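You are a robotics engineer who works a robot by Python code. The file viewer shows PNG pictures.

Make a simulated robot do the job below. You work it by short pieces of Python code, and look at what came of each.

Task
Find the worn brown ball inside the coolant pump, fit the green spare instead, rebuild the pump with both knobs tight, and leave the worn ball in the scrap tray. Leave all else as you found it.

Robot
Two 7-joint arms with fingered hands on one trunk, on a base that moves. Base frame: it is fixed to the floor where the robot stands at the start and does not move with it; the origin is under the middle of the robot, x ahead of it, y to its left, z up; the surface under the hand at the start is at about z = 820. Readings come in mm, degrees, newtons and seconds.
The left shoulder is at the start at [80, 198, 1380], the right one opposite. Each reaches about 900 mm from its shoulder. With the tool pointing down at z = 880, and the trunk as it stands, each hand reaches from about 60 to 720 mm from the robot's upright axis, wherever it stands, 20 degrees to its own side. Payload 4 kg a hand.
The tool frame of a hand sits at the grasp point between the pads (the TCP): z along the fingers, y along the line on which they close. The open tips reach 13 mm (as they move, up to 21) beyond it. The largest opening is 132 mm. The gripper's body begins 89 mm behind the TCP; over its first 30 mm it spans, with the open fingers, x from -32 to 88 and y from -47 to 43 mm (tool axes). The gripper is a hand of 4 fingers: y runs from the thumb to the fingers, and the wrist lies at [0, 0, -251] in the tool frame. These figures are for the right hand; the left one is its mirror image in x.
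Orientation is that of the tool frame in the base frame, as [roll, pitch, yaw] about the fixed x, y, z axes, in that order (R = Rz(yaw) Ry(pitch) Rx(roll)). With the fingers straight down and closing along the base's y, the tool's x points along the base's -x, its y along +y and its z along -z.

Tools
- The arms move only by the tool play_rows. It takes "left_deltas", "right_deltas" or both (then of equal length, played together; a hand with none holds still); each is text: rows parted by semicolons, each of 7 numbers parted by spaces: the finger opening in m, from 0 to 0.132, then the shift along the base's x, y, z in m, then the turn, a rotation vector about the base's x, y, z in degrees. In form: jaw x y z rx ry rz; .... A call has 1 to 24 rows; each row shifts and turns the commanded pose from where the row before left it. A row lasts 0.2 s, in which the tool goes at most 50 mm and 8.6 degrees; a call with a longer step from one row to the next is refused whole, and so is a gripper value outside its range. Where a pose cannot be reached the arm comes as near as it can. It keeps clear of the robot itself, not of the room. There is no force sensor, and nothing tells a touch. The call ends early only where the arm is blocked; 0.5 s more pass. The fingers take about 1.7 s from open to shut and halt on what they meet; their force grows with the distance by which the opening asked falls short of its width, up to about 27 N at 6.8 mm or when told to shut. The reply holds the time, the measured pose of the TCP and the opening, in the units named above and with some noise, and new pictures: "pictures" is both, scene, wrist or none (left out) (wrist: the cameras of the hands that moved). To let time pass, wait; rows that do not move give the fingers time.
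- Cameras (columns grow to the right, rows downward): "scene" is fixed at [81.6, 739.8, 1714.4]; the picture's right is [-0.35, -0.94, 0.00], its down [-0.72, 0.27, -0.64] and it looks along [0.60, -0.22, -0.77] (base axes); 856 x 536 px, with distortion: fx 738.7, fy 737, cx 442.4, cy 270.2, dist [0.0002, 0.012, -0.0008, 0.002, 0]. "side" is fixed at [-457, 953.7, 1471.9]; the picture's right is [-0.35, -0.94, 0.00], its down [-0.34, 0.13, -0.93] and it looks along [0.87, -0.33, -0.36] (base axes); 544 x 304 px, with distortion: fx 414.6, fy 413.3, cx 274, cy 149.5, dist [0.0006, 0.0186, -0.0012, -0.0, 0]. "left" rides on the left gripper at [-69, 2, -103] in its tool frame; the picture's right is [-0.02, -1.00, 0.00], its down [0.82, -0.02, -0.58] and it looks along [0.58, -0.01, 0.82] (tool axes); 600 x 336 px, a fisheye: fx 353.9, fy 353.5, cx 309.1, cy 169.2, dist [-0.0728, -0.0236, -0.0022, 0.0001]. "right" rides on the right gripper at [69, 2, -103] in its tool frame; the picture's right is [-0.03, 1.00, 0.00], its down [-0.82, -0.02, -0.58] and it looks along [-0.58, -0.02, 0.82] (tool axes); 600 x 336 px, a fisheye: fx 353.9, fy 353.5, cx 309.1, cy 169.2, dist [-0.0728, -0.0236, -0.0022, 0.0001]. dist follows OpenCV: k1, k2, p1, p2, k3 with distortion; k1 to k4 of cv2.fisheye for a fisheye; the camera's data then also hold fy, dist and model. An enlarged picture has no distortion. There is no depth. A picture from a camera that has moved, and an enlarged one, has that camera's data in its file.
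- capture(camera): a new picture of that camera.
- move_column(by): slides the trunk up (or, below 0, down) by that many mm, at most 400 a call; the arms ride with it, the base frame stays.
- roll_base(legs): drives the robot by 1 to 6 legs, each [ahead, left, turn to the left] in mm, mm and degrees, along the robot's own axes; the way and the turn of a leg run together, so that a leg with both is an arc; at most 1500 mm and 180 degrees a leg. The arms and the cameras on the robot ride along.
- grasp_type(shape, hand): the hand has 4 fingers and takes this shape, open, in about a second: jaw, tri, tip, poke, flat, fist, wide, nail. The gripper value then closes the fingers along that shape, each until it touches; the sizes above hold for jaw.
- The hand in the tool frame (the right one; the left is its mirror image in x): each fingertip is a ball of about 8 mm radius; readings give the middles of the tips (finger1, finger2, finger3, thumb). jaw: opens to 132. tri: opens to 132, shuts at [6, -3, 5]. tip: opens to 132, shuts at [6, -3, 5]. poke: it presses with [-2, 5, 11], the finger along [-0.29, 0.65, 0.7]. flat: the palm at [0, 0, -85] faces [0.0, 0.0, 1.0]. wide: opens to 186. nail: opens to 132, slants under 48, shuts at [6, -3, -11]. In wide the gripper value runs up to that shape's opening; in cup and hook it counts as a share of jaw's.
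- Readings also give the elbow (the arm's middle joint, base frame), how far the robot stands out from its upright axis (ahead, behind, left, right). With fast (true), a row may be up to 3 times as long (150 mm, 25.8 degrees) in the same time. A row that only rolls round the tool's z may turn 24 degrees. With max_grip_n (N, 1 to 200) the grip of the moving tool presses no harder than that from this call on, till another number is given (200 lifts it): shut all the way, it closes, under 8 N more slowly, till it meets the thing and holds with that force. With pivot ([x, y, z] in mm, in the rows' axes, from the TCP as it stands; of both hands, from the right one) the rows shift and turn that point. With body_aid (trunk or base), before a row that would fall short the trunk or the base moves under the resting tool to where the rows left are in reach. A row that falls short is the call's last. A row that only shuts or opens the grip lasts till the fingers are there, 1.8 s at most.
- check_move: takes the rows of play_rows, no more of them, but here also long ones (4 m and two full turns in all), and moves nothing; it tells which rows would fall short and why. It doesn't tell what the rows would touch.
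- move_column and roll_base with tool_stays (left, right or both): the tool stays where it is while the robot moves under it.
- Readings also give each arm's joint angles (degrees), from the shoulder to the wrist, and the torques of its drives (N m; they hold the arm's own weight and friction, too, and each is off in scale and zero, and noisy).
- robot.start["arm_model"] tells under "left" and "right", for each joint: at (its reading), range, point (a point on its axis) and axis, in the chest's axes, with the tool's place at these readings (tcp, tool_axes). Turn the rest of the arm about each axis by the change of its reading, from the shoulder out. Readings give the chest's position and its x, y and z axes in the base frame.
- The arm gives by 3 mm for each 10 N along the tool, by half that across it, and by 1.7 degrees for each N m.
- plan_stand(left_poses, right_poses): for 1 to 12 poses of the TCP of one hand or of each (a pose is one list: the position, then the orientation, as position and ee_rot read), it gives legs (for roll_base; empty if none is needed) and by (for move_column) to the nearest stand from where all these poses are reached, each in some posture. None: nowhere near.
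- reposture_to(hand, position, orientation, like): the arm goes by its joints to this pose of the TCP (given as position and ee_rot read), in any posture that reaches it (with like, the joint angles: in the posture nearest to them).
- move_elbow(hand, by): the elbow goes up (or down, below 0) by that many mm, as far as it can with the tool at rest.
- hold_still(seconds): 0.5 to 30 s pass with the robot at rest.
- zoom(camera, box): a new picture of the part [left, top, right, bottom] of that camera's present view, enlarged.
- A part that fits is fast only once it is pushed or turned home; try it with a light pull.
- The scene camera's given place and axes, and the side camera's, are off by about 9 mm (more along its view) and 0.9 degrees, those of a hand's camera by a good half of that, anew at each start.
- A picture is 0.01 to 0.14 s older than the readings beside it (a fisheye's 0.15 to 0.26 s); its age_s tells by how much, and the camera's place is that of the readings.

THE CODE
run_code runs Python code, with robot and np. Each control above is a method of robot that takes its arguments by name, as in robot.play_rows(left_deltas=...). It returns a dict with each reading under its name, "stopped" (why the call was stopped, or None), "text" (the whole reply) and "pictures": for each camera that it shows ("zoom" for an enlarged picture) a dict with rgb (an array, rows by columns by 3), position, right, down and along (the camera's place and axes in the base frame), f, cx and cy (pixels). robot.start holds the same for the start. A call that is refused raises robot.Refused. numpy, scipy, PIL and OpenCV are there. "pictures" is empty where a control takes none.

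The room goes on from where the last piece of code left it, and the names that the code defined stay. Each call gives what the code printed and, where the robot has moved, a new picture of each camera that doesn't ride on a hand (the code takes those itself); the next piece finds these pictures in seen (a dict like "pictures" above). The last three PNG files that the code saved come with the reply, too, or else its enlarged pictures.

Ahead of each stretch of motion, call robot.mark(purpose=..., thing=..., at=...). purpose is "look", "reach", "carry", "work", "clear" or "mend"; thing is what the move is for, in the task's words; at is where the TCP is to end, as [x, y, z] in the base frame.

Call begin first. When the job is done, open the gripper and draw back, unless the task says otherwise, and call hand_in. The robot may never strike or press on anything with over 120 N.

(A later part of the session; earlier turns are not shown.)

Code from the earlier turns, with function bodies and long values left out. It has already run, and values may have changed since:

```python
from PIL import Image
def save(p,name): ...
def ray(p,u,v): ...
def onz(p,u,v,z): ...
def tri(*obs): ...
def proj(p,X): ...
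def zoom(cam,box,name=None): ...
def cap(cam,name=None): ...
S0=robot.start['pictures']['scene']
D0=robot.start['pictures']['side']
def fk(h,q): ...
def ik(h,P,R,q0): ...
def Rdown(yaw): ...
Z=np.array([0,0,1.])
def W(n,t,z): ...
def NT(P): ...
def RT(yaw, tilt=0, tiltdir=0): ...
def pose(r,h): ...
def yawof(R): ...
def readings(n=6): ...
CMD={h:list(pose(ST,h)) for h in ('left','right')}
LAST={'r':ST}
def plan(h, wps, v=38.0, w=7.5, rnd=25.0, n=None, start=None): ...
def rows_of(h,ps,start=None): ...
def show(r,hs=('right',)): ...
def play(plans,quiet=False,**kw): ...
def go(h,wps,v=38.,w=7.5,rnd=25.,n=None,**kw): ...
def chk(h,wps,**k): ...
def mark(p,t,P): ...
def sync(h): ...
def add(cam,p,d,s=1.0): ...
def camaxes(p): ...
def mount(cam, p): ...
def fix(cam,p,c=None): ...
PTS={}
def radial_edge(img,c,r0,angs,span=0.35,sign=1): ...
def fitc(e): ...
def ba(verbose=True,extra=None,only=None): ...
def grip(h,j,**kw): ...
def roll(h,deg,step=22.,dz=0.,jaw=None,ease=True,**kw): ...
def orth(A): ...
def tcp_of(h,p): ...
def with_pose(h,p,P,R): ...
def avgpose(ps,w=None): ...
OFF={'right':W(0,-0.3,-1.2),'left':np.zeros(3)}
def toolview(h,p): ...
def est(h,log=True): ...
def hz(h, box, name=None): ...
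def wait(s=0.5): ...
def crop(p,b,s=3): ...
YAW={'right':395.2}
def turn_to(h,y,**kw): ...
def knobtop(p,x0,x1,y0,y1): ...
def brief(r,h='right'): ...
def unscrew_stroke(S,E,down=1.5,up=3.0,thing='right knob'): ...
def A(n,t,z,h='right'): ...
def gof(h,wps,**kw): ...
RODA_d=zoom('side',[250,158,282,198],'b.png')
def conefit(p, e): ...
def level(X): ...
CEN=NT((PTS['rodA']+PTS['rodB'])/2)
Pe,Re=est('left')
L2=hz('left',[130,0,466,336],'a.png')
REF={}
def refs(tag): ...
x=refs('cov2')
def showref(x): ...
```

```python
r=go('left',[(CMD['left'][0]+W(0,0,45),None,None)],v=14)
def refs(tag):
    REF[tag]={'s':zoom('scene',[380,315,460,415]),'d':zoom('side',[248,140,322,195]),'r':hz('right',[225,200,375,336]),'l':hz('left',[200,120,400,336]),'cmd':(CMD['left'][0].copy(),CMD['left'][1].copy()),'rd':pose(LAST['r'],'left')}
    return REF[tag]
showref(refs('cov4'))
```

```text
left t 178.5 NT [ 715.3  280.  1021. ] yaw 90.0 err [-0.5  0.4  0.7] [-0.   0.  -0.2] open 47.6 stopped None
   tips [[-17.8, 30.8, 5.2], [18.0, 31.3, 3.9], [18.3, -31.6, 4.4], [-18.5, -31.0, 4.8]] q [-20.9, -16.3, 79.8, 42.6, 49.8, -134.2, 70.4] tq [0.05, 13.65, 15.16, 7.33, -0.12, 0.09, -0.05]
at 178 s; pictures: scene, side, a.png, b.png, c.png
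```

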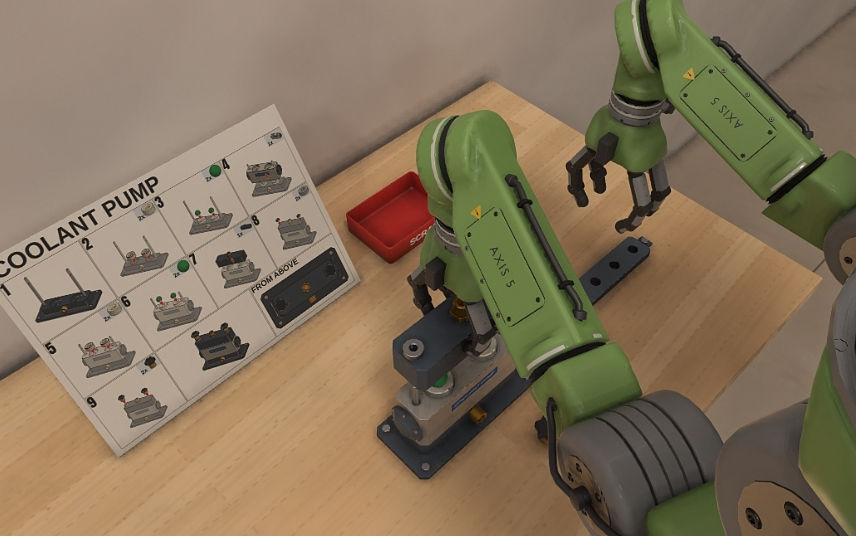

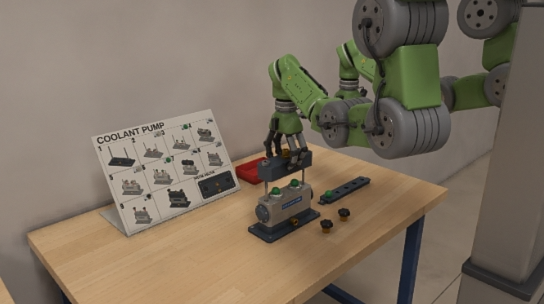

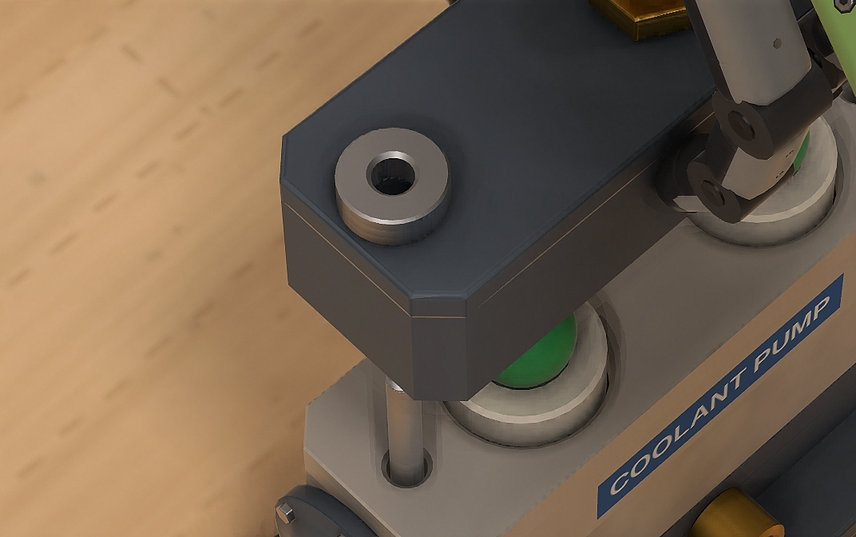

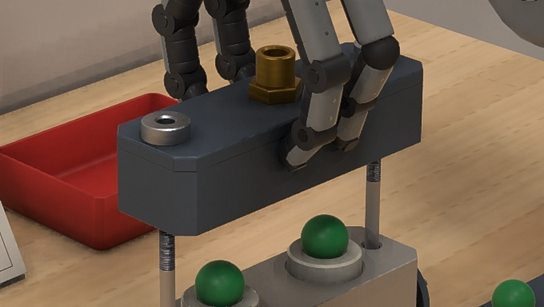

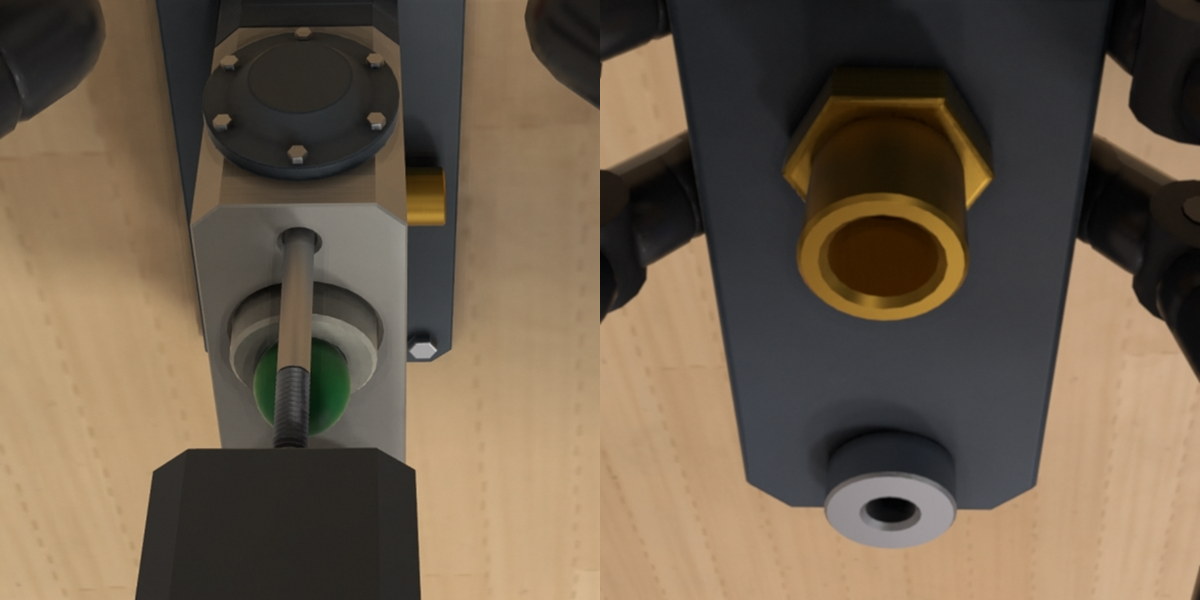

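```python
x=REF['cov4']
print('cover top',NT(tri((fix('scene',x['s']),413,298),(fix('side',x['d']),172,160))[0]),'bottom',NT(tri((fix('scene',x['s']),413,399),(fix('side',x['d']),175,234))[0]))
OFF['left']=W(-1.2,0.6,1.2)
mark('carry','pump cover',W(740,515,847))
wps=[(CMD['left'][0]+Z*16,None,None),(A(738,500,1037,'left'),None,None),(A(740,515,856,'left'),None,None)]
chk('left',wps,v=27,rnd=50)
r=go('left',wps,v=27,rnd=50)
c=proj(fix('side',D0),W(740,515,850))[0];Zc1=zoom('side',[c[0]-45,c[1]-35,c[0]+45,c[1]+30],'b.png')
Zu=zoom('scene',[385,290,545,450],'a.png')
Ru=hz('right',[225,180,375,336],'c.png')
```

```text
cover top [ 695.3  368.7 1031.9] bottom [694.2 369.5 993.7]
every row is in reach
left fingertips at the last pose, as now bent (base frame): [[511.0, 761.0, 851.0], [497.0, 794.0, 851.0], [440.0, 770.0, 851.0], [454.0, 737.0, 851.0]]
left t 183.0 NT [739.6 514.5 854.5] yaw 90.0 err [-1.6  0.1 -0.3] [-0.   0.  -0.2] open 47.6 stopped None
   tips [[-17.8, 30.8, 5.2], [18.0, 31.3, 3.9], [18.3, -31.6, 4.4], [-18.5, -31.0, 4.8]] q [11.0, -5.2, 48.1, 44.5, 33.5, -105.5, 22.1] tq [-0.19, 14.25, 14.24, 7.7, -0.08, -0.02, -0.03]
at 183 s; pictures: scene, side, b.png, a.png, c.png
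```

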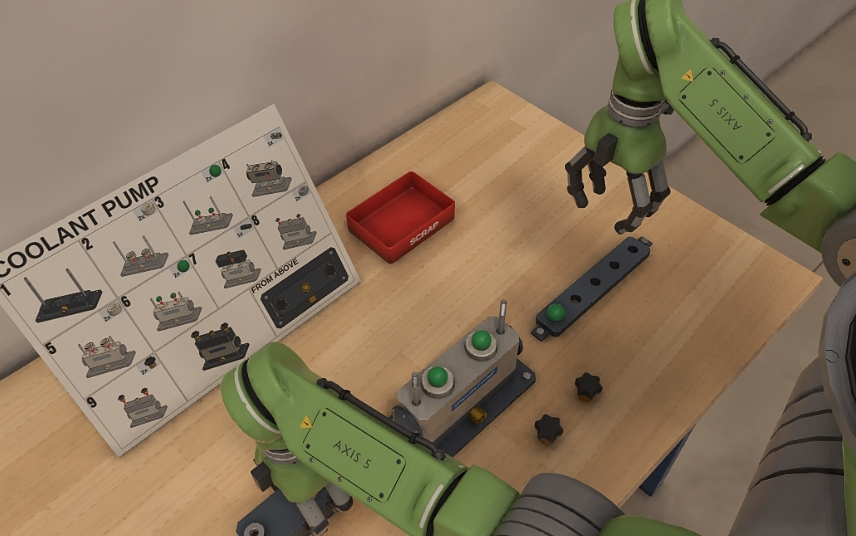

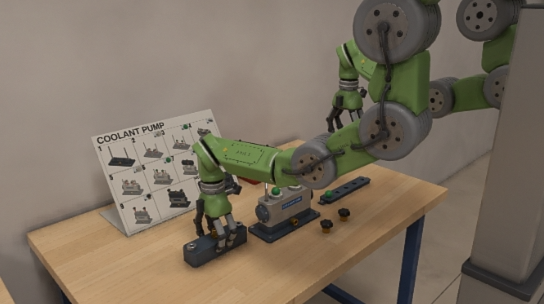

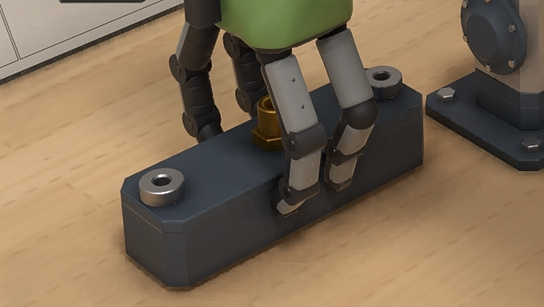

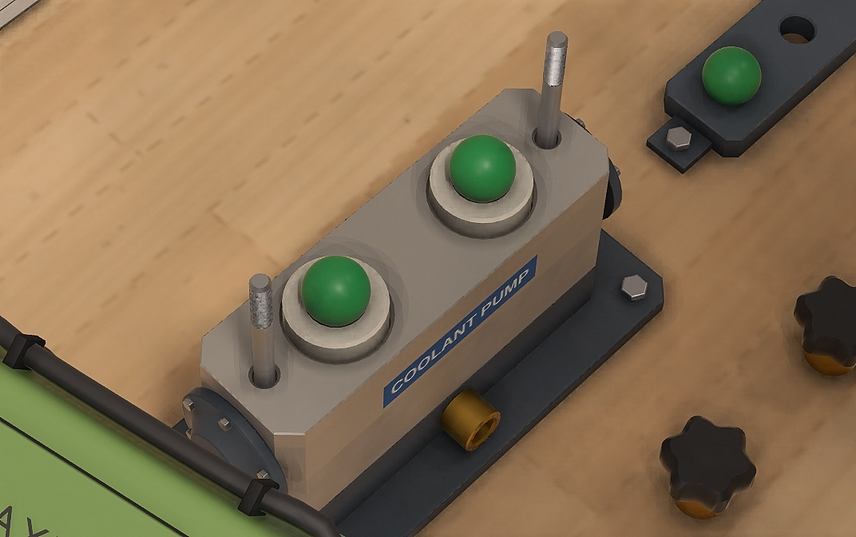

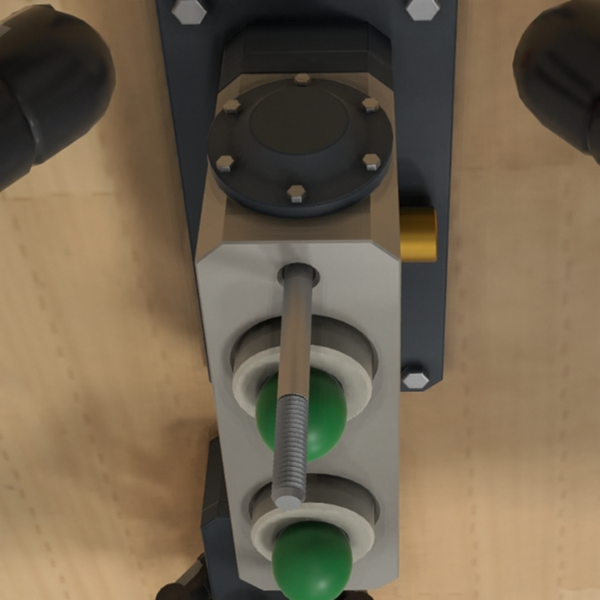

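```python
r=go('left',[(CMD['left'][0]-Z*7.5,None,None)],n=4)
COVP=(CMD['left'][0].copy(),CMD['left'][1].copy())
Lc0=hz('left',[200,120,400,336])
mark('clear','pump cover',W(740,515,930))
r=grip('left',0.072)
Lc1=hz('left',[200,120,400,336]);Lc1w=hz('left',[130,0,466,336])
Image.fromarray(np.hstack([Lc0['rgb'],Lc1['rgb']])).save('a.png')
c=proj(fix('side',D0),W(740,515,850))[0];Zc1=zoom('side',[c[0]-45,c[1]-35,c[0]+45,c[1]+30],'b.png')
```

```text
left t 184.0 NT [739.2 515.3 850.9] yaw 90.0 err [-2.   0.9  3.6] [ 0.  -0.1 -0.2] open 47.6 stopped None
   tips [[-17.8, 30.8, 5.2], [18.0, 31.3, 3.9], [18.3, -31.6, 4.4], [-18.5, -31.0, 4.8]] q [11.1, -4.6, 47.2, 44.1, 33.0, -104.5, 21.5] tq [-0.45, 12.92, 11.92, 5.93, 0.23, 0.06, -0.07]
left t 185.3 NT [739.4 515.4 848.5] yaw 90.0 err [-1.8  1.   1.2] [ 0.  -0.1 -0.2] open 71.8 stopped None
   tips [[-17.3, 44.6, 4.6], [17.6, 44.1, 5.2], [17.9, -44.4, 4.9], [-17.9, -43.5, 5.4]] q [11.0, -4.3, 46.9, 43.9, 32.8, -104.2, 21.4] tq [0.0, 12.01, 11.09, 5.25, -0.06, 0.02, -0.03]
at 185 s; pictures: scene, side, a.png, b.png
```

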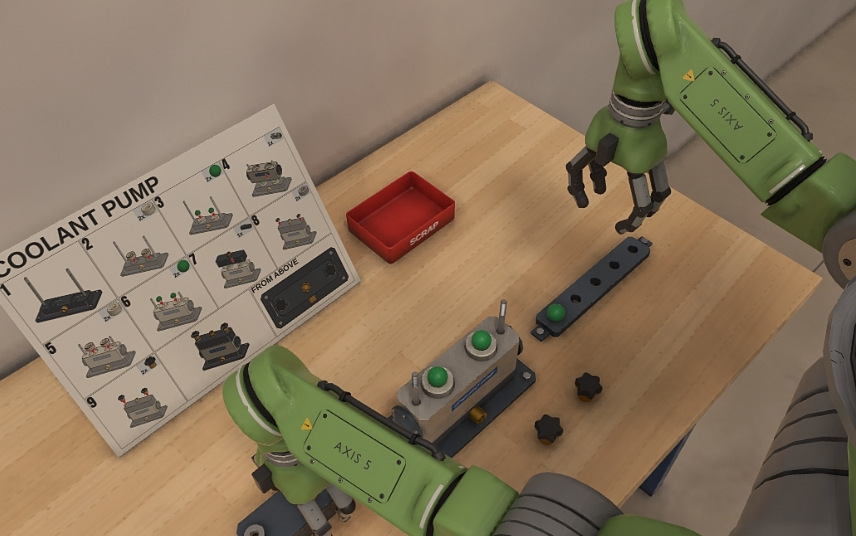

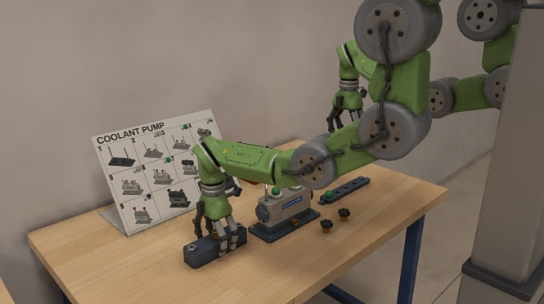

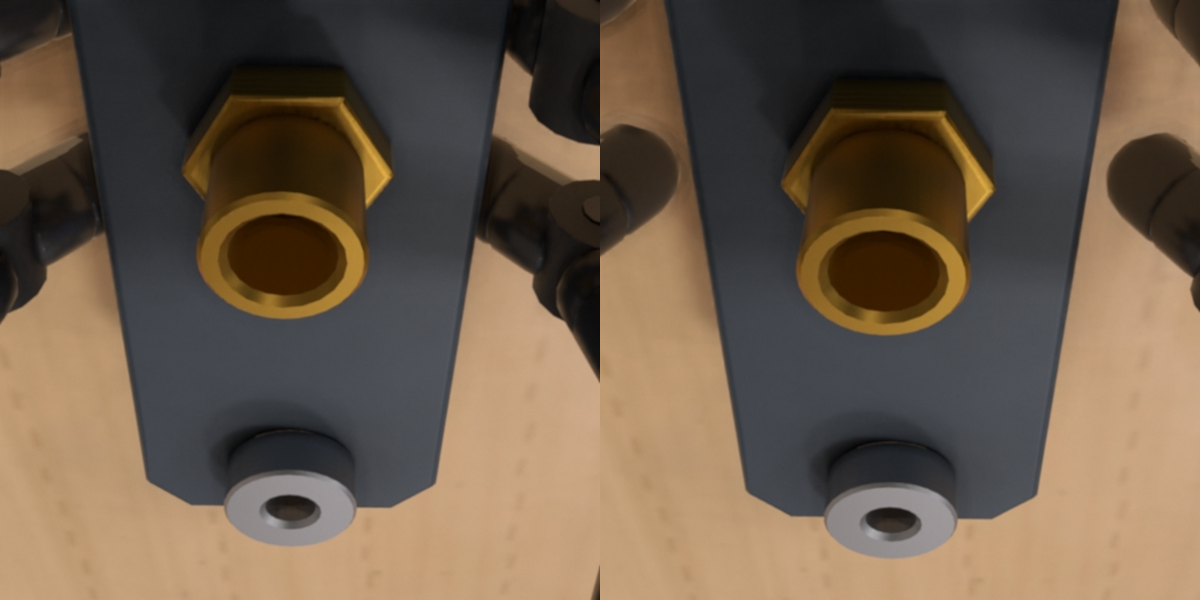

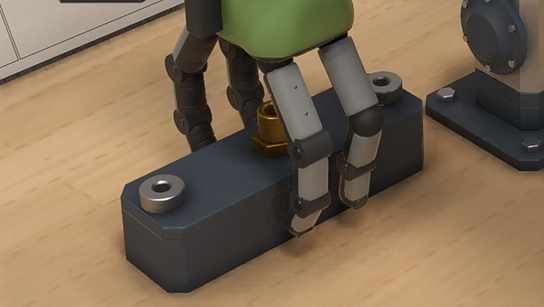

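```python
cxy=NT(REF['cov3']['cmd'][0]);print(cxy,NT(REF['cov1']['cmd'][0]))
BG=W(cxy[0]-0.3,cxy[1]-0.2,914.5)
mark('reach','pump body',W(CEN[0],CEN[1],916))
wps=[(A(736,512,930,'left'),None,None),(A(720,440,1020,'left'),None,None),(BG+Z*100,None,None),(BG,None,0.070)]
chk('left',wps,v=36,rnd=40)
r=go('left',wps,v=36,rnd=40)
def refs(tag):
    REF[tag]={'s':zoom('scene',[370,330,510,480]),'d':zoom('side',[240,150,330,245]),'r':hz('right',[225,170,375,336]),'l':hz('left',[130,0,466,336]),'cmd':(CMD['left'][0].copy(),CMD['left'][1].copy()),'rd':pose(LAST['r'],'left')}
    return REF[tag]
showref(refs('body0'))
```

```text
[715.8 279.6 975.3] [716.3 280.4 953.3]
every row is in reach
left fingertips at the last pose, as now bent (base frame): [[592.0, 541.0, 911.0], [578.0, 574.0, 911.0], [497.0, 539.0, 911.0], [512.0, 506.0, 911.0]]
left t 189.5 NT [713.4 280.4 916.3] yaw 90.0 err [-2.2  1.   1.8] [-0.   0.  -0.2] open 70.1 stopped None
   tips [[-17.9, 43.0, 4.8], [17.8, 43.3, 5.3], [17.9, -43.0, 5.0], [-17.7, -42.1, 5.0]] q [-21.0, -13.2, 65.4, 40.4, 37.0, -112.9, 57.7] tq [0.63, 11.16, 11.92, 5.45, 0.06, -0.03, -0.06]
at 190 s; pictures: scene, side, a.png, b.png, c.png
```

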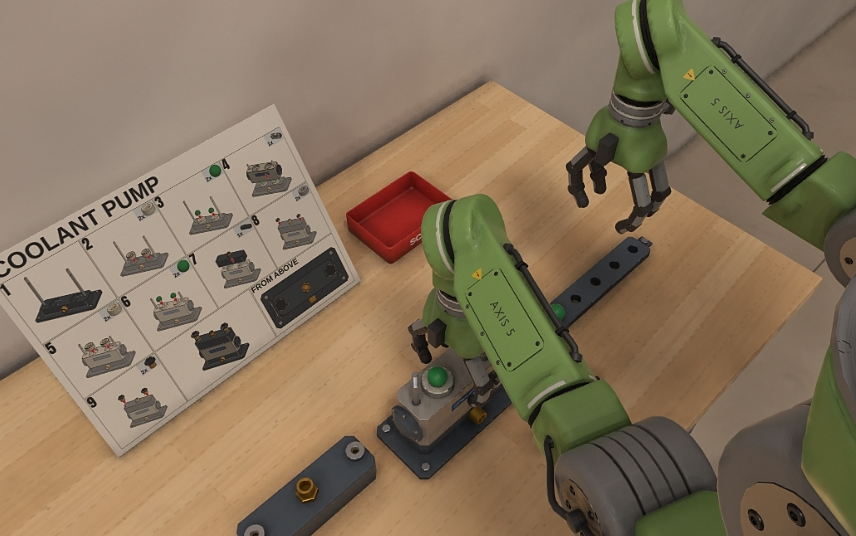

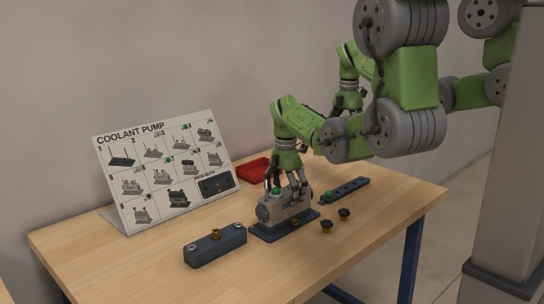

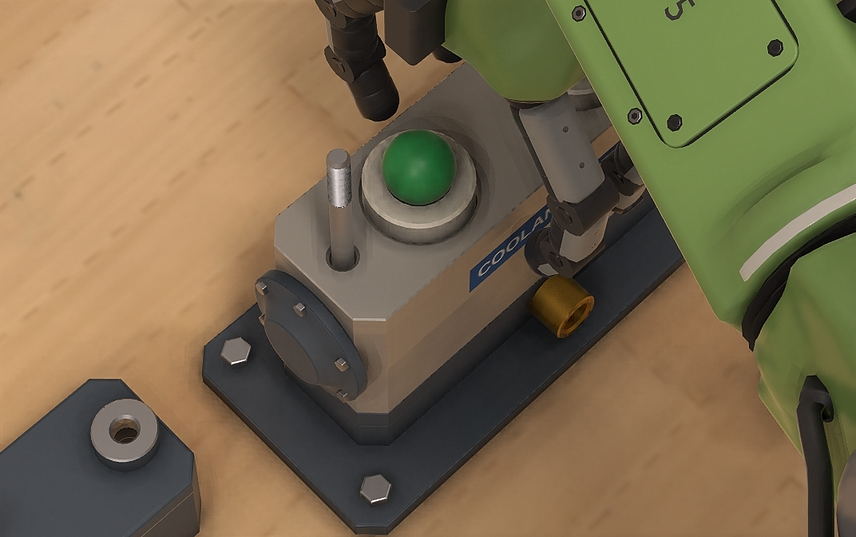

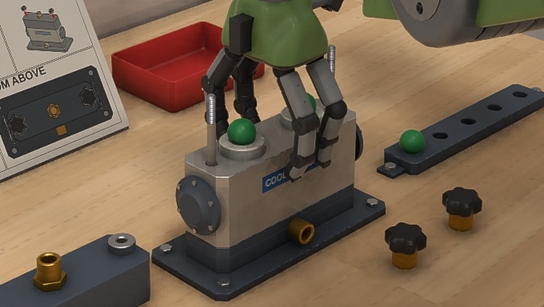

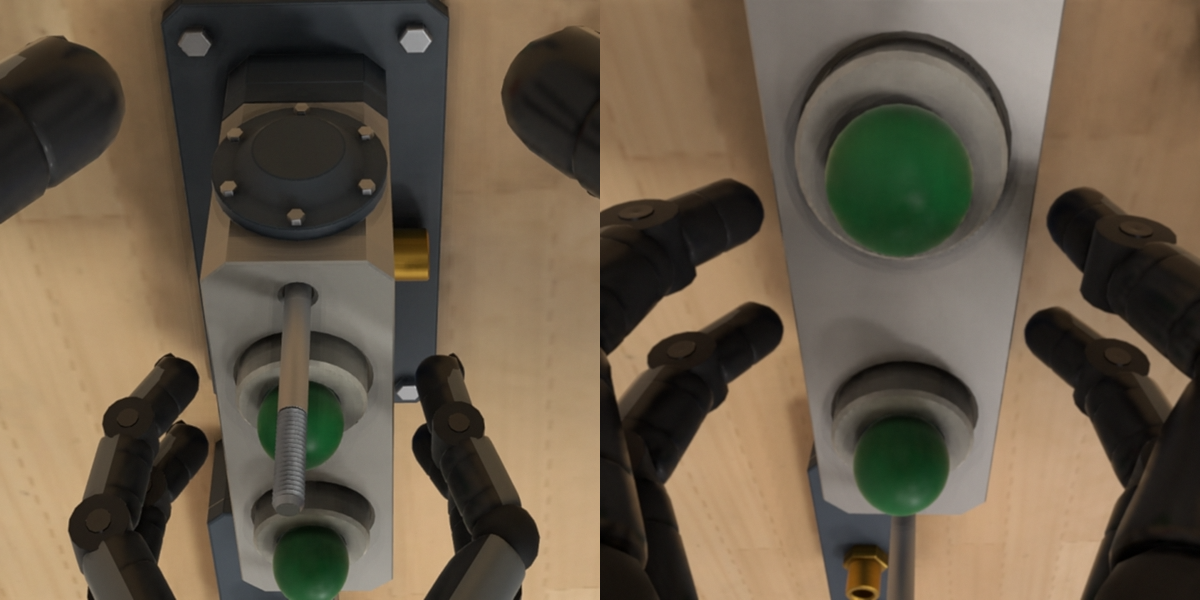

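```python
r=grip('left',0.0,max_grip_n=200)
refs('body1')
mark('carry','pump body',W(720,600,1070))
r=go('left',[(CMD['left'][0]+Z*16,None,None)],v=6)
showref(refs('body2'))
x=REF['body0'];print(NT(tri((fix('scene',x['s']),353,320),(fix('side',x['d']),217,178))[0]),NT(tri((fix('scene',x['s']),355,413),(fix('side',x['d']),217,246))[0]))
```

```text
left t 190.9 NT [712.9 280.6 915.9] yaw 90.0 err [-2.6  1.2  1.4] [-0.   0.  -0.2] open 49.6 stopped None
   tips [[-17.8, 33.3, 4.9], [18.0, 33.5, 5.3], [18.1, -32.9, 4.4], [-17.6, -33.2, 5.4]] q [-20.9, -13.2, 65.3, 40.5, 37.0, -112.8, 57.6] tq [0.0, 11.82, 12.31, 6.68, -0.3, 0.25, -0.07]
left t 192.3 NT [713.9 279.1 931.6] yaw 90.0 err [-1.6 -0.3  1.1] [-0.   0.  -0.2] open 49.6 stopped None
   tips [[-17.8, 33.3, 4.9], [18.0, 33.5, 5.3], [18.1, -32.9, 4.4], [-18.9, -32.3, 4.8]] q [-21.0, -14.4, 68.1, 41.7, 39.1, -116.8, 59.8] tq [0.05, 15.87, 17.33, 9.29, 0.07, -0.04, -0.01]
[693.2 369.7 924. ] [692.1 371.5 858.8]
at 192 s; pictures: scene, side, a.png, b.png, c.png
```

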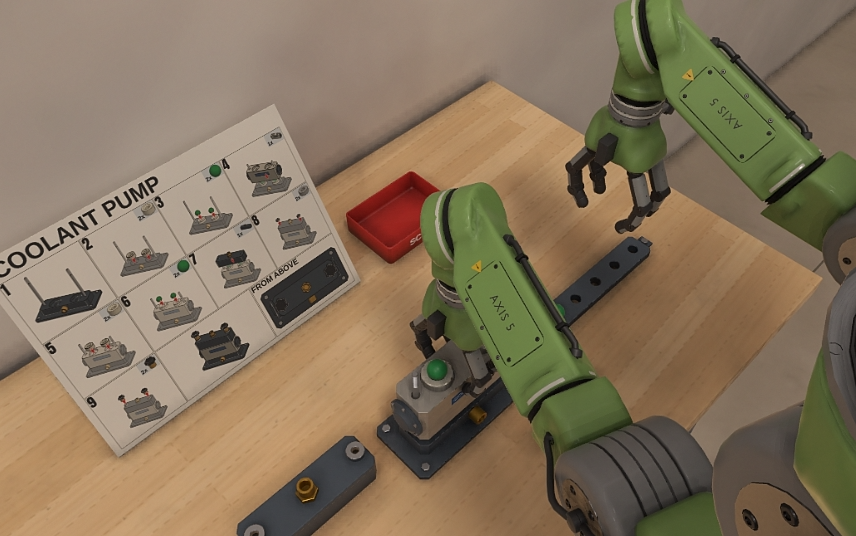

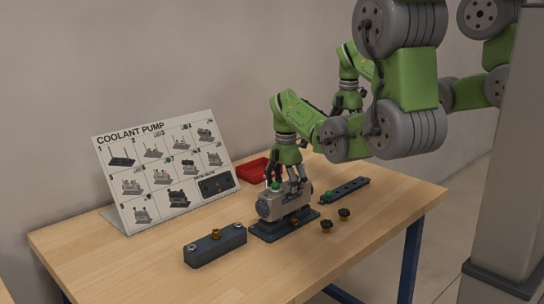

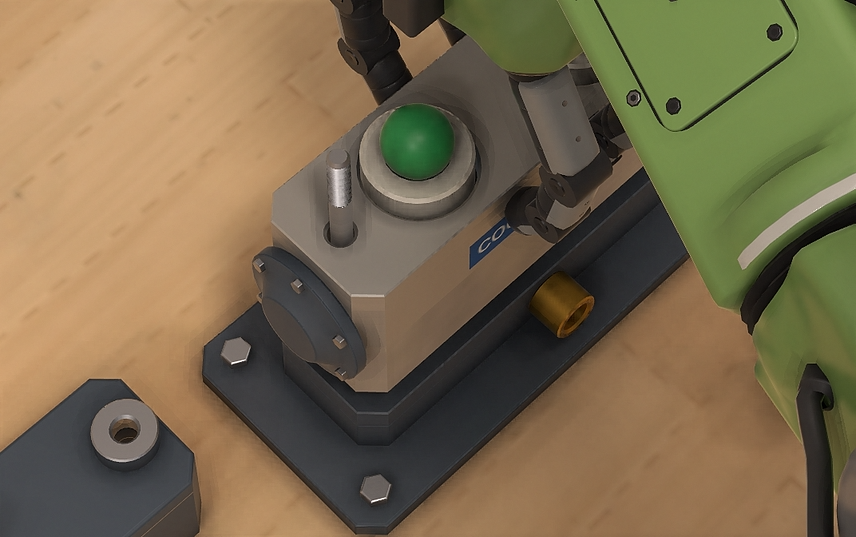

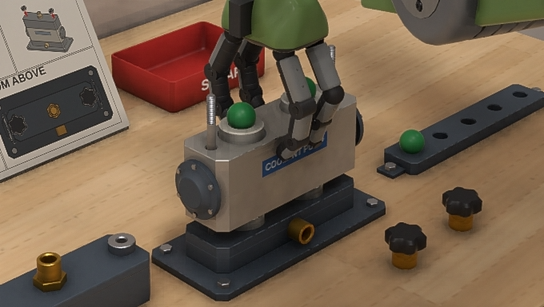

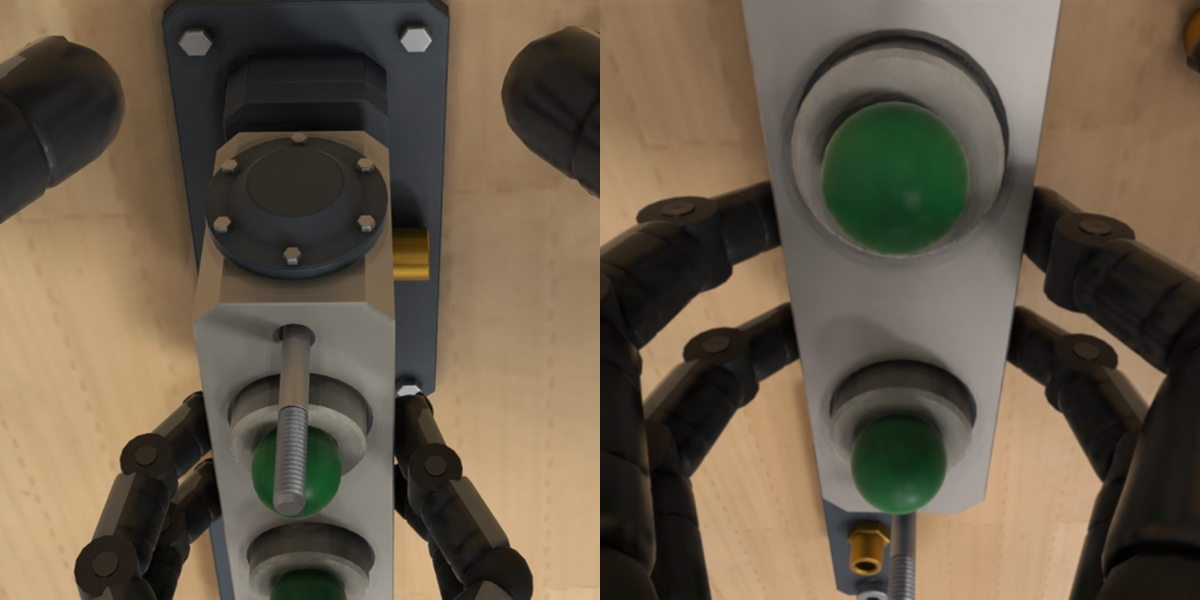

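```python
wps=[(CMD['left'][0]+W(-0.8,0,20),None,None),(CMD['left'][0]+W(-0.8,0,121),None,None)]
chk('left',wps,v=16)
r=go('left',wps,v=16)
def refs(tag):
    REF[tag]={'s':zoom('scene',[370,270,510,450]),'d':zoom('side',[245,130,330,225]),'r':hz('right',[225,170,375,336]),'l':hz('left',[130,0,466,336]),'cmd':(CMD['left'][0].copy(),CMD['left'][1].copy()),'rd':pose(LAST['r'],'left')}
    return REF[tag]
showref(refs('body3'))
```

```text
every row is in reach
left fingertips at the last pose, as now bent (base frame): [[582.0, 536.0, 1048.0], [567.0, 569.0, 1048.0], [507.0, 543.0, 1048.0], [522.0, 510.0, 1048.0]]
left t 195.2 NT [ 713.4  279.9 1052.8] yaw 90.0 err [-1.3  0.5  1.3] [-0.   0.  -0.2] open 49.6 stopped None
   tips [[-17.8, 33.3, 4.9], [18.0, 33.5, 5.3], [18.1, -32.9, 4.4], [-18.9, -32.3, 4.8]] q [-21.0, -17.2, 88.7, 37.5, 53.6, -139.6, 74.4] tq [0.39, 16.93, 17.82, 8.6, -0.06, 0.05, -0.09]
at 195 s; pictures: scene, side, a.png, b.png, c.png
```

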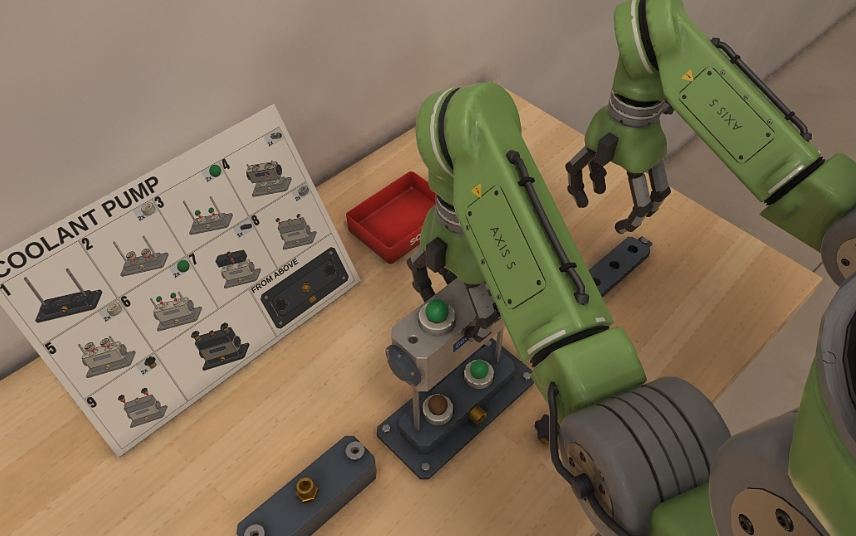

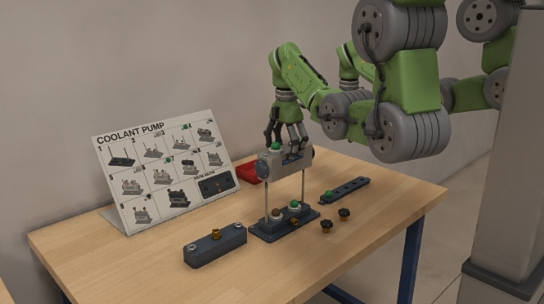

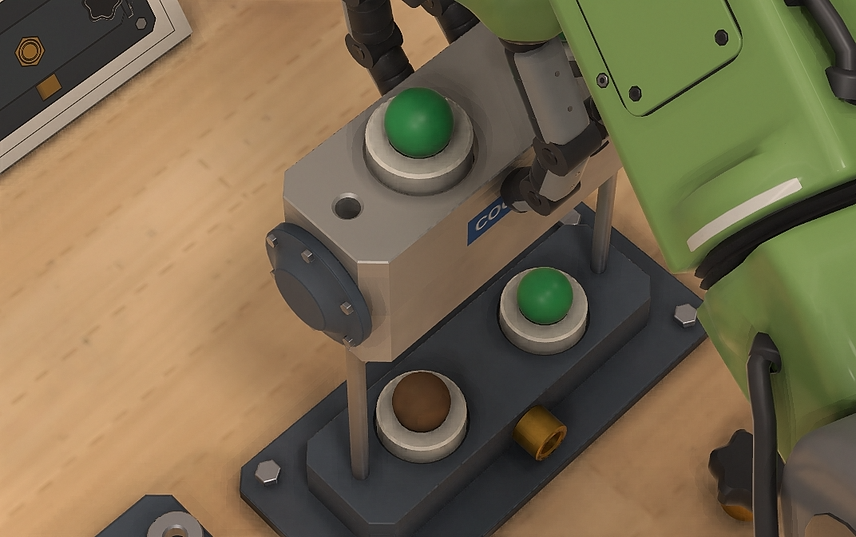

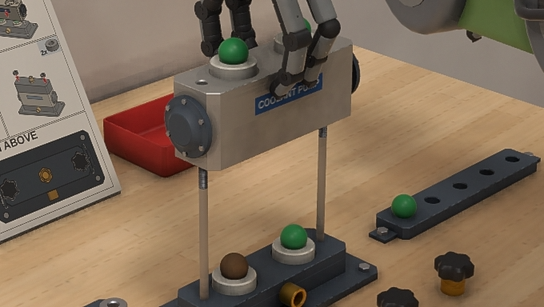

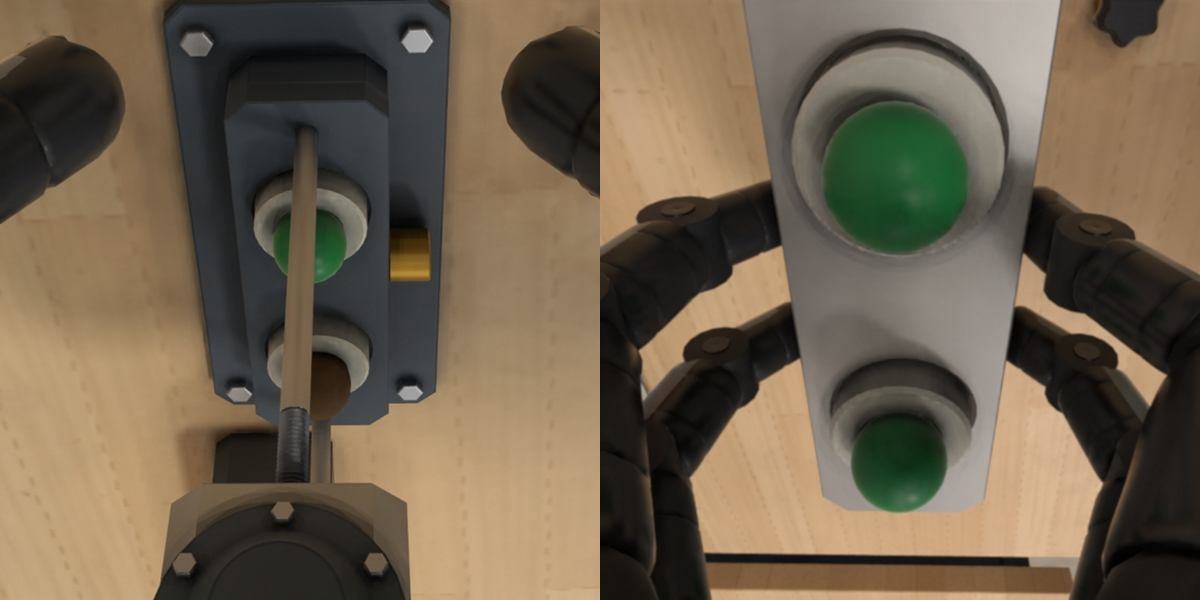

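```python
wps=[(CMD['left'][0]+Z*14,None,None),(A(730,612,1066,'left'),None,None)]
chk('left',wps,v=27,rnd=20)
r=go('left',wps,v=27,rnd=12)
Lh=hz('left',[130,0,466,336])
Zb=zoom('scene',[405,340,515,440],'a.png')
Db=zoom('side',[262,195,312,228],'b.png')
Rb=hz('right',[255,190,345,300],'c.png')
Zt=zoom('scene',[335,160,470,275])
```

```text
every row is in reach
left fingertips at the last pose, as now bent (base frame): [[465.0, 848.0, 1061.0], [451.0, 881.0, 1061.0], [391.0, 854.0, 1061.0], [406.0, 822.0, 1061.0]]
left t 199.1 NT [ 727.7  613.8 1066.7] yaw 90.0 err [-3.5  2.4  1.9] [-0.1 -0.  -0.2] open 49.6 stopped None
   tips [[-17.8, 33.3, 4.9], [18.0, 33.5, 5.3], [18.1, -32.9, 4.4], [-18.9, -32.3, 4.8]] q [23.7, -6.5, 80.1, 39.0, 60.0, -147.5, 35.8] tq [0.47, 19.12, 17.64, 8.53, -0.08, -0.08, 0.0]
at 199 s; pictures: scene, side, a.png, b.png, c.png
```

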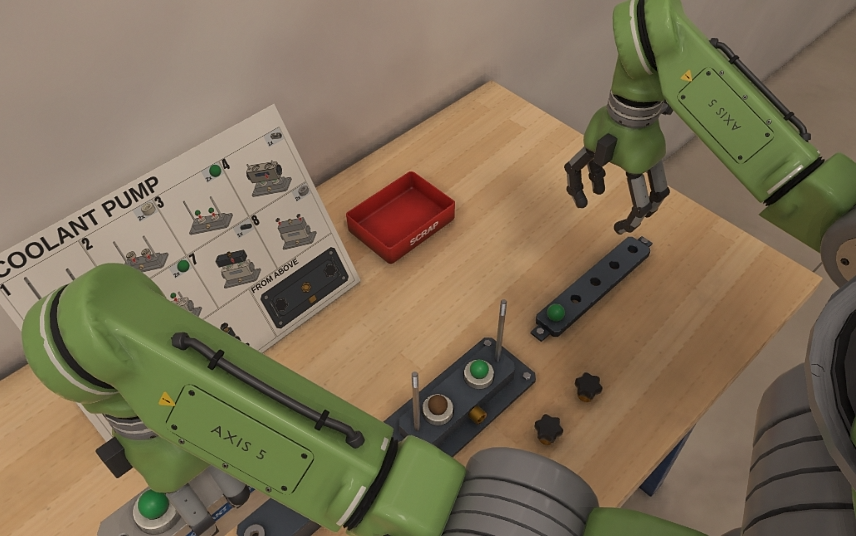

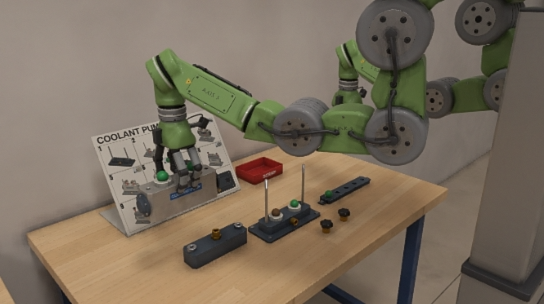

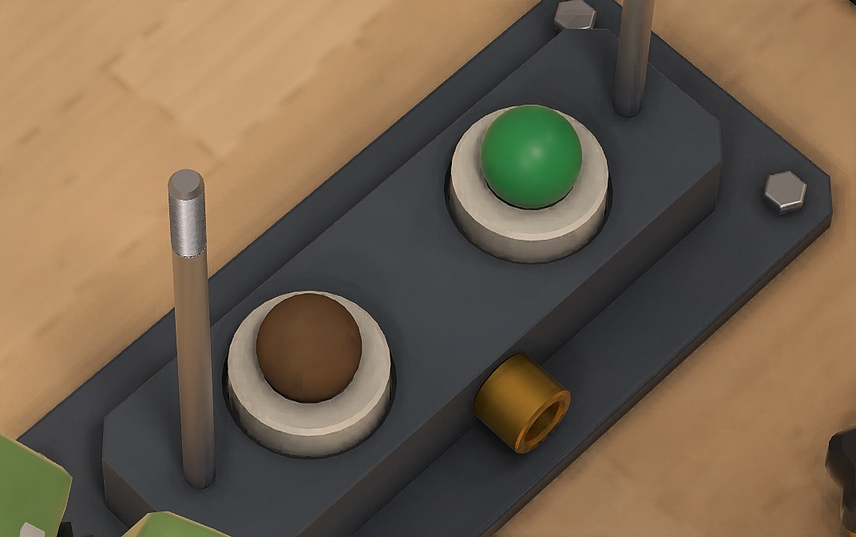

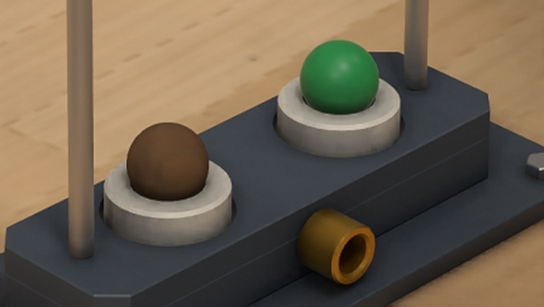

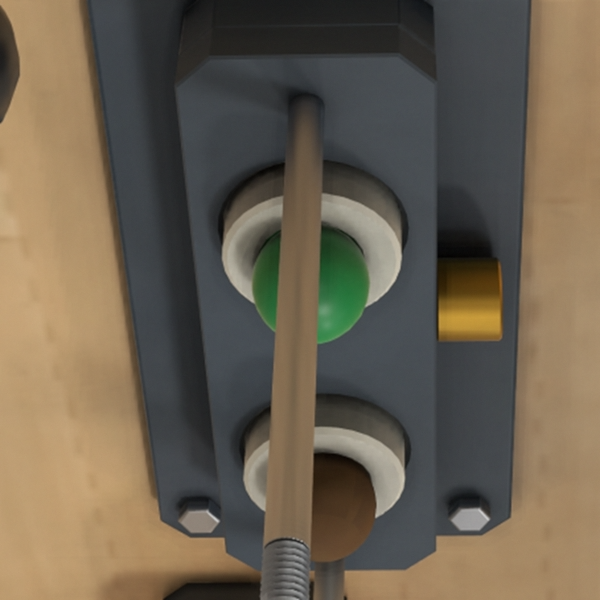

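```python
fs,fd,fr=fix('scene',Zb),fix('side',Db),fix('right',Rb)
for nm,o in {'brown':[(fs,309.5,347),(fd,168,163),(fr,324,508)],'green':[(fs,531.5,156.5),(fd,339.5,79),(fr,311,285)],'seatL':[(fs,309,362),(fd,168,187)],'seatR':[(fs,529.5,173),(fd,339,102)],'rodAfoot':[(fs,199,477),(fd,81,252)],'rodBfoot':[(fs,628,105),(fd,416,85),(fr,306,108)]}.items():
    X,e=tri(*o);PTS[nm]=X;print(nm,NT(X),e)
print('ball dia',104*np.linalg.norm(PTS['brown']-fs['position'])/fs['f'],100*np.linalg.norm(PTS['green']-fs['position'])/fs['f'])
fS=fix('scene',S0);fD=fix('side',RODA_d)
for a,b in [((411,172),None),((455,201),(398,42)),((393,248),(183,133)),((347,214),(37,68))]:
    print(NT(onz(fS,*a,857)),None if b is None else NT(tri((fS,*a),(fD,*b))[0]))
def tcp_for(ball,R,pin=np.array([-18,0,5.])): return ball-R@pin
BR=W(713.6,318.2,PTS['brown'][2])
Rp=RT(252);Pp=tcp_for(BR+Z*2,Rp);print(NT(Pp))
for tilt in (35,45):
    Rt=RT(345,tilt,8);Pt=tcp_for(W(1003,105,840),Rt)
    s=rows_of('right',[(Pp+Z*130-OFF['right'],Rp,.04),(Pp-OFF['right'],Rp,.04),(Pp+Z*60-OFF['right'],Rp,.04),(W(850,230,950),RT(300,15,8),.04),(Pt+Z*60,Rt,.04),(Pt-OFF['right'],Rt,.04)])
    print(tilt,robot.check_move(right_deltas='; '.join(s))['text'])
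```

```text
brown [713.3 319.5 872.5] [0.3, 0.1, 0.2]
green [713.6 241.4 872.3] [0.3, 0.1, 0.2]
seatL [713.7 319.2 863.8] [0.0, 0.0]
seatR [713.7 241.4 864. ] [0.0, 0.0]
rodAfoot [712.3 357.6 857.2] [0.1, 0.1]
rodBfoot [713.6 204.2 856. ] [0.2, 0.1, 0.3]
ball dia 25.770856370897313 25.523620583382154
[1076.8   33.5  857. ] None
[974.6  28.5 857. ] [968.5  34.9 865.9]
[968.1 171.6 857. ] [965.3 176.3 863.1]
[1075.4  176.5  857. ] [1068.5  181.1  865.4]
[708.  301.1 879.5]
35 right hand would fall short: row 5, 6 (row 5: joint 5 at its end (1 is at the shoulder); short by 13.0 mm and 3.0 degrees; the last pose is in reach with the trunk moved by -150.0 mm; with body_aid the robot looks for a place from which the rows are in reach)
right fingertips at the last pose, as now bent (base frame): [[917.0, 465.0, 852.0], [887.0, 464.0, 834.0], [874.0, 523.0, 847.0], [904.0, 525.0, 867.0]]
45 right hand would fall short: row 5, 6 (row 5: joint 5 at its end (1 is at the shoulder); short by 28.0 mm and 7.0 degrees; another posture of the arm reaches the last pose; with body_aid the robot looks for a place from which the rows are in reach)
right fingertips at the last pose, as now bent (base frame): [[915.0, 464.0, 855.0], [888.0, 464.0, 832.0], [873.0, 522.0, 849.0], [900.0, 522.0, 873.0]]
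at 199 s; pictures: scene, side
```

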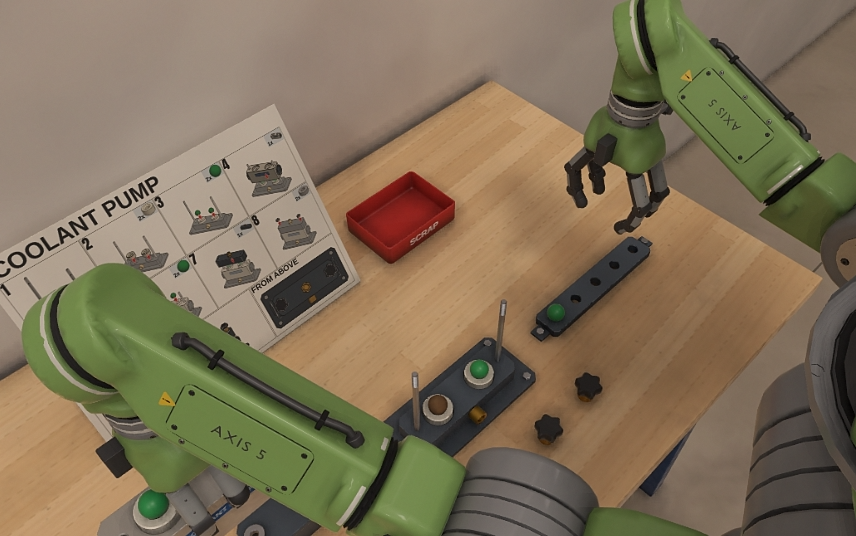

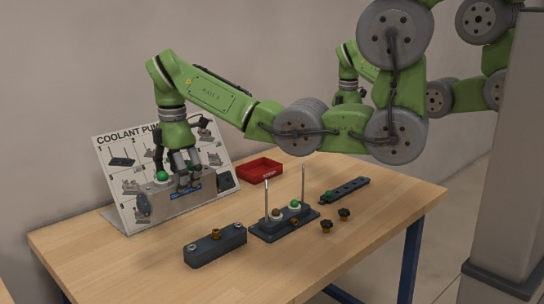

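```python
r=LAST['r'];CH=np.array(r['chest position']);CA=np.array(r['chest axes']).T
def ikw(h,P,R,dz=0,q0=None):
    q0=np.array(r[h+'_joint angles']) if q0 is None else q0
    return ik(h,CA.T@(P-CH-Z*dz),CA.T@R,q0)
print(CH, ikw('right',*pose(r,'right')))
for bn in (992,1002):
  for dz in (0,-40,-70,-100,-130):
    out=[]
    for tilt in (15,22,28,34,40):
        Rt=RT(350,tilt,5);Pt=tcp_for(W(bn,90,841),Rt)
        q,e=ikw('right',Pt,Rt,dz,np.array([-5,55,10,15,150,100,-120.]));out.append((tilt,round(e,1)))
    print(bn,dz,out,q)
for dz in (-40,-70,-100,-130): print('left',dz,ikw('left',*CMD['left'],dz),ikw('left',*REF['body3']['cmd'],dz))
```

```text
[ 128.6  311.2 1415.2] (array([  2.5, -28. ,  89.7,  48.8, 123.3, 143.6, -59.1]), np.float64(7.757059359181745e-05))
992 0 [(15, np.float64(41.2)), (22, np.float64(27.0)), (28, np.float64(16.5)), (34, np.float64(10.0)), (40, np.float64(9.4))] [ -5.3  46.5 -12.   36.7 164.   36.5 -78.2]
992 -40 [(15, np.float64(27.1)), (22, np.float64(11.9)), (28, np.float64(3.6)), (34, np.float64(3.6)), (40, np.float64(5.8))] [ -4.7  41.5 -12.   53.8 164.   50.8 -86.5]
992 -70 [(15, np.float64(18.4)), (22, np.float64(2.1)), (28, np.float64(0.0)), (34, np.float64(0.0)), (40, np.float64(2.2))] [ -4.1  40.  -11.7  61.7 164.   58.5 -90.9]
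992 -100 [(15, np.float64(11.1)), (22, np.float64(0.0)), (28, np.float64(0.0)), (34, np.float64(0.0)), (40, np.float64(0.0))] [ -3.7  27.2  15.7  50.4 164.   62.4 -93.1]
992 -130 [(15, np.float64(4.8)), (22, np.float64(0.0)), (28, np.float64(0.0)), (34, np.float64(0.0)), (40, np.float64(0.0))] [ -3.7  25.7  19.2  53.4 162.   68.4 -95. ]
1002 0 [(15, np.float64(47.8)), (22, np.float64(33.8)), (28, np.float64(23.0)), (34, np.float64(14.3)), (40, np.float64(9.4))] [ -5.2  59.6 -12.1   9.7 164.   19.5 -69. ]
1002 -40 [(15, np.float64(33.6)), (22, np.float64(18.5)), (28, np.float64(8.1)), (34, np.float64(5.6)), (40, np.float64(6.9))] [ -4.8  44.5 -12.   48.5 164.   48.1 -84.9]
1002 -70 [(15, np.float64(24.7)), (22, np.float64(8.7)), (28, np.float64(0.1)), (34, np.float64(0.7)), (40, np.float64(3.4))] [ -4.2  42.6 -11.9  57.4 164.   56.4 -89.8]
1002 -100 [(15, np.float64(17.2)), (22, np.float64(0.5)), (28, np.float64(0.0)), (34, np.float64(0.0)), (40, np.float64(0.0))] [ -3.6  34.9   2.8  55.7 164.   62.5 -93.2]
1002 -130 [(15, np.float64(10.9)), (22, np.float64(0.0)), (28, np.float64(0.0)), (34, np.float64(0.0)), (40, np.float64(0.0))] [ -3.6  28.5  18.   50.3 162.7  66.7 -94.5]
left -40 (array([  23.3,   -4. ,   86.9,   31.7,   63.9, -152.5,   40.6]), np.float64(0.0010585169305951715)) (array([ -21.1,  -14.4,   95. ,   31.7,   59.4, -147.1,   80.5]), np.float64(0.002963098251217228))
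left -70 (array([  23.3,   -2. ,   93. ,   24.8,   66.9, -155.9,   43.6]), np.float64(0.0019730666063759177)) (array([ -21.1,  -11.6,   95. ,   33.5,   70. , -159.4,   91.1]), np.float64(0.006283794595795018))
left -100 (array([  23.3,    1.5,   95. ,   21.9,   74.3, -164. ,   51. ]), np.float64(2.504853115000554)) (array([ -21.1,  -10. ,   95. ,   35.6,   74.3, -164. ,   95.4]), np.float64(12.981512546685522))
left -130 (array([  23.3,    9.6,   95. ,   13.6,   74.3, -164. ,   51. ]), np.float64(17.583677824526497)) (array([ -21.1,   -9.3,   95. ,   38.7,   74.3, -164. ,   95.4]), np.float64(30.10732788792979))
at 199 s; pictures: none, as the robot has not moved
```

```python
BR=W(713.5,319.3,872.5);Rp=RT(252);Pp=tcp_for(BR+Z*2,Rp);print(NT(Pp))
OFF['right']=W(0.8,0.1,4.8)
mark('reach','worn brown ball',Pp)
wps=[(Pp+Z*145-OFF['right']+W(0,-15,0),Rp,0.044),(Pp+Z*115-OFF['right'],None,None),(Pp+Z*32-OFF['right'],None,None)]
chk('right',wps,v=32,rnd=18)
r=go('right',wps,v=32,rnd=18);YAW['right']=252
Pe,Re=est('right');print(NT(Pe-CMD['right'][0]))
Rb1=hz('right',[220,90,400,270],'a.png');print(proj(fix('right',Rb1),BR))
Zb1=zoom('scene',[385,290,535,440],'b.png')
Db1=zoom('side',[245,150,325,230],'c.png')
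```

```text
[707.9 302.2 879.5]
every row is in reach
right fingertips at the last pose, as now bent (base frame): [[501.0, 537.0, 907.0], [498.0, 573.0, 907.0], [560.0, 578.0, 906.0], [563.0, 543.0, 907.0]]
right t 203.2 NT [707.5 302.1 911.5] yaw 252.1 err [0.4 0.  4.8] [-0.1 -0.1  0.1] open 44.7 stopped None
   tips [[17.9, 31.0, 5.5], [-18.8, 31.7, 5.3], [-18.4, -31.1, 5.1], [17.9, -31.6, 5.2]] q [-34.2, 4.9, 41.8, 51.0, 138.7, 120.5, 11.2] tq [-0.74, 10.2, 14.45, 9.53, 0.01, 0.1, 0.17]
[ 0.3 -0.4  5.4]
[[277.9 215.3]]
at 203 s; pictures: scene, side, a.png, b.png, c.png
```

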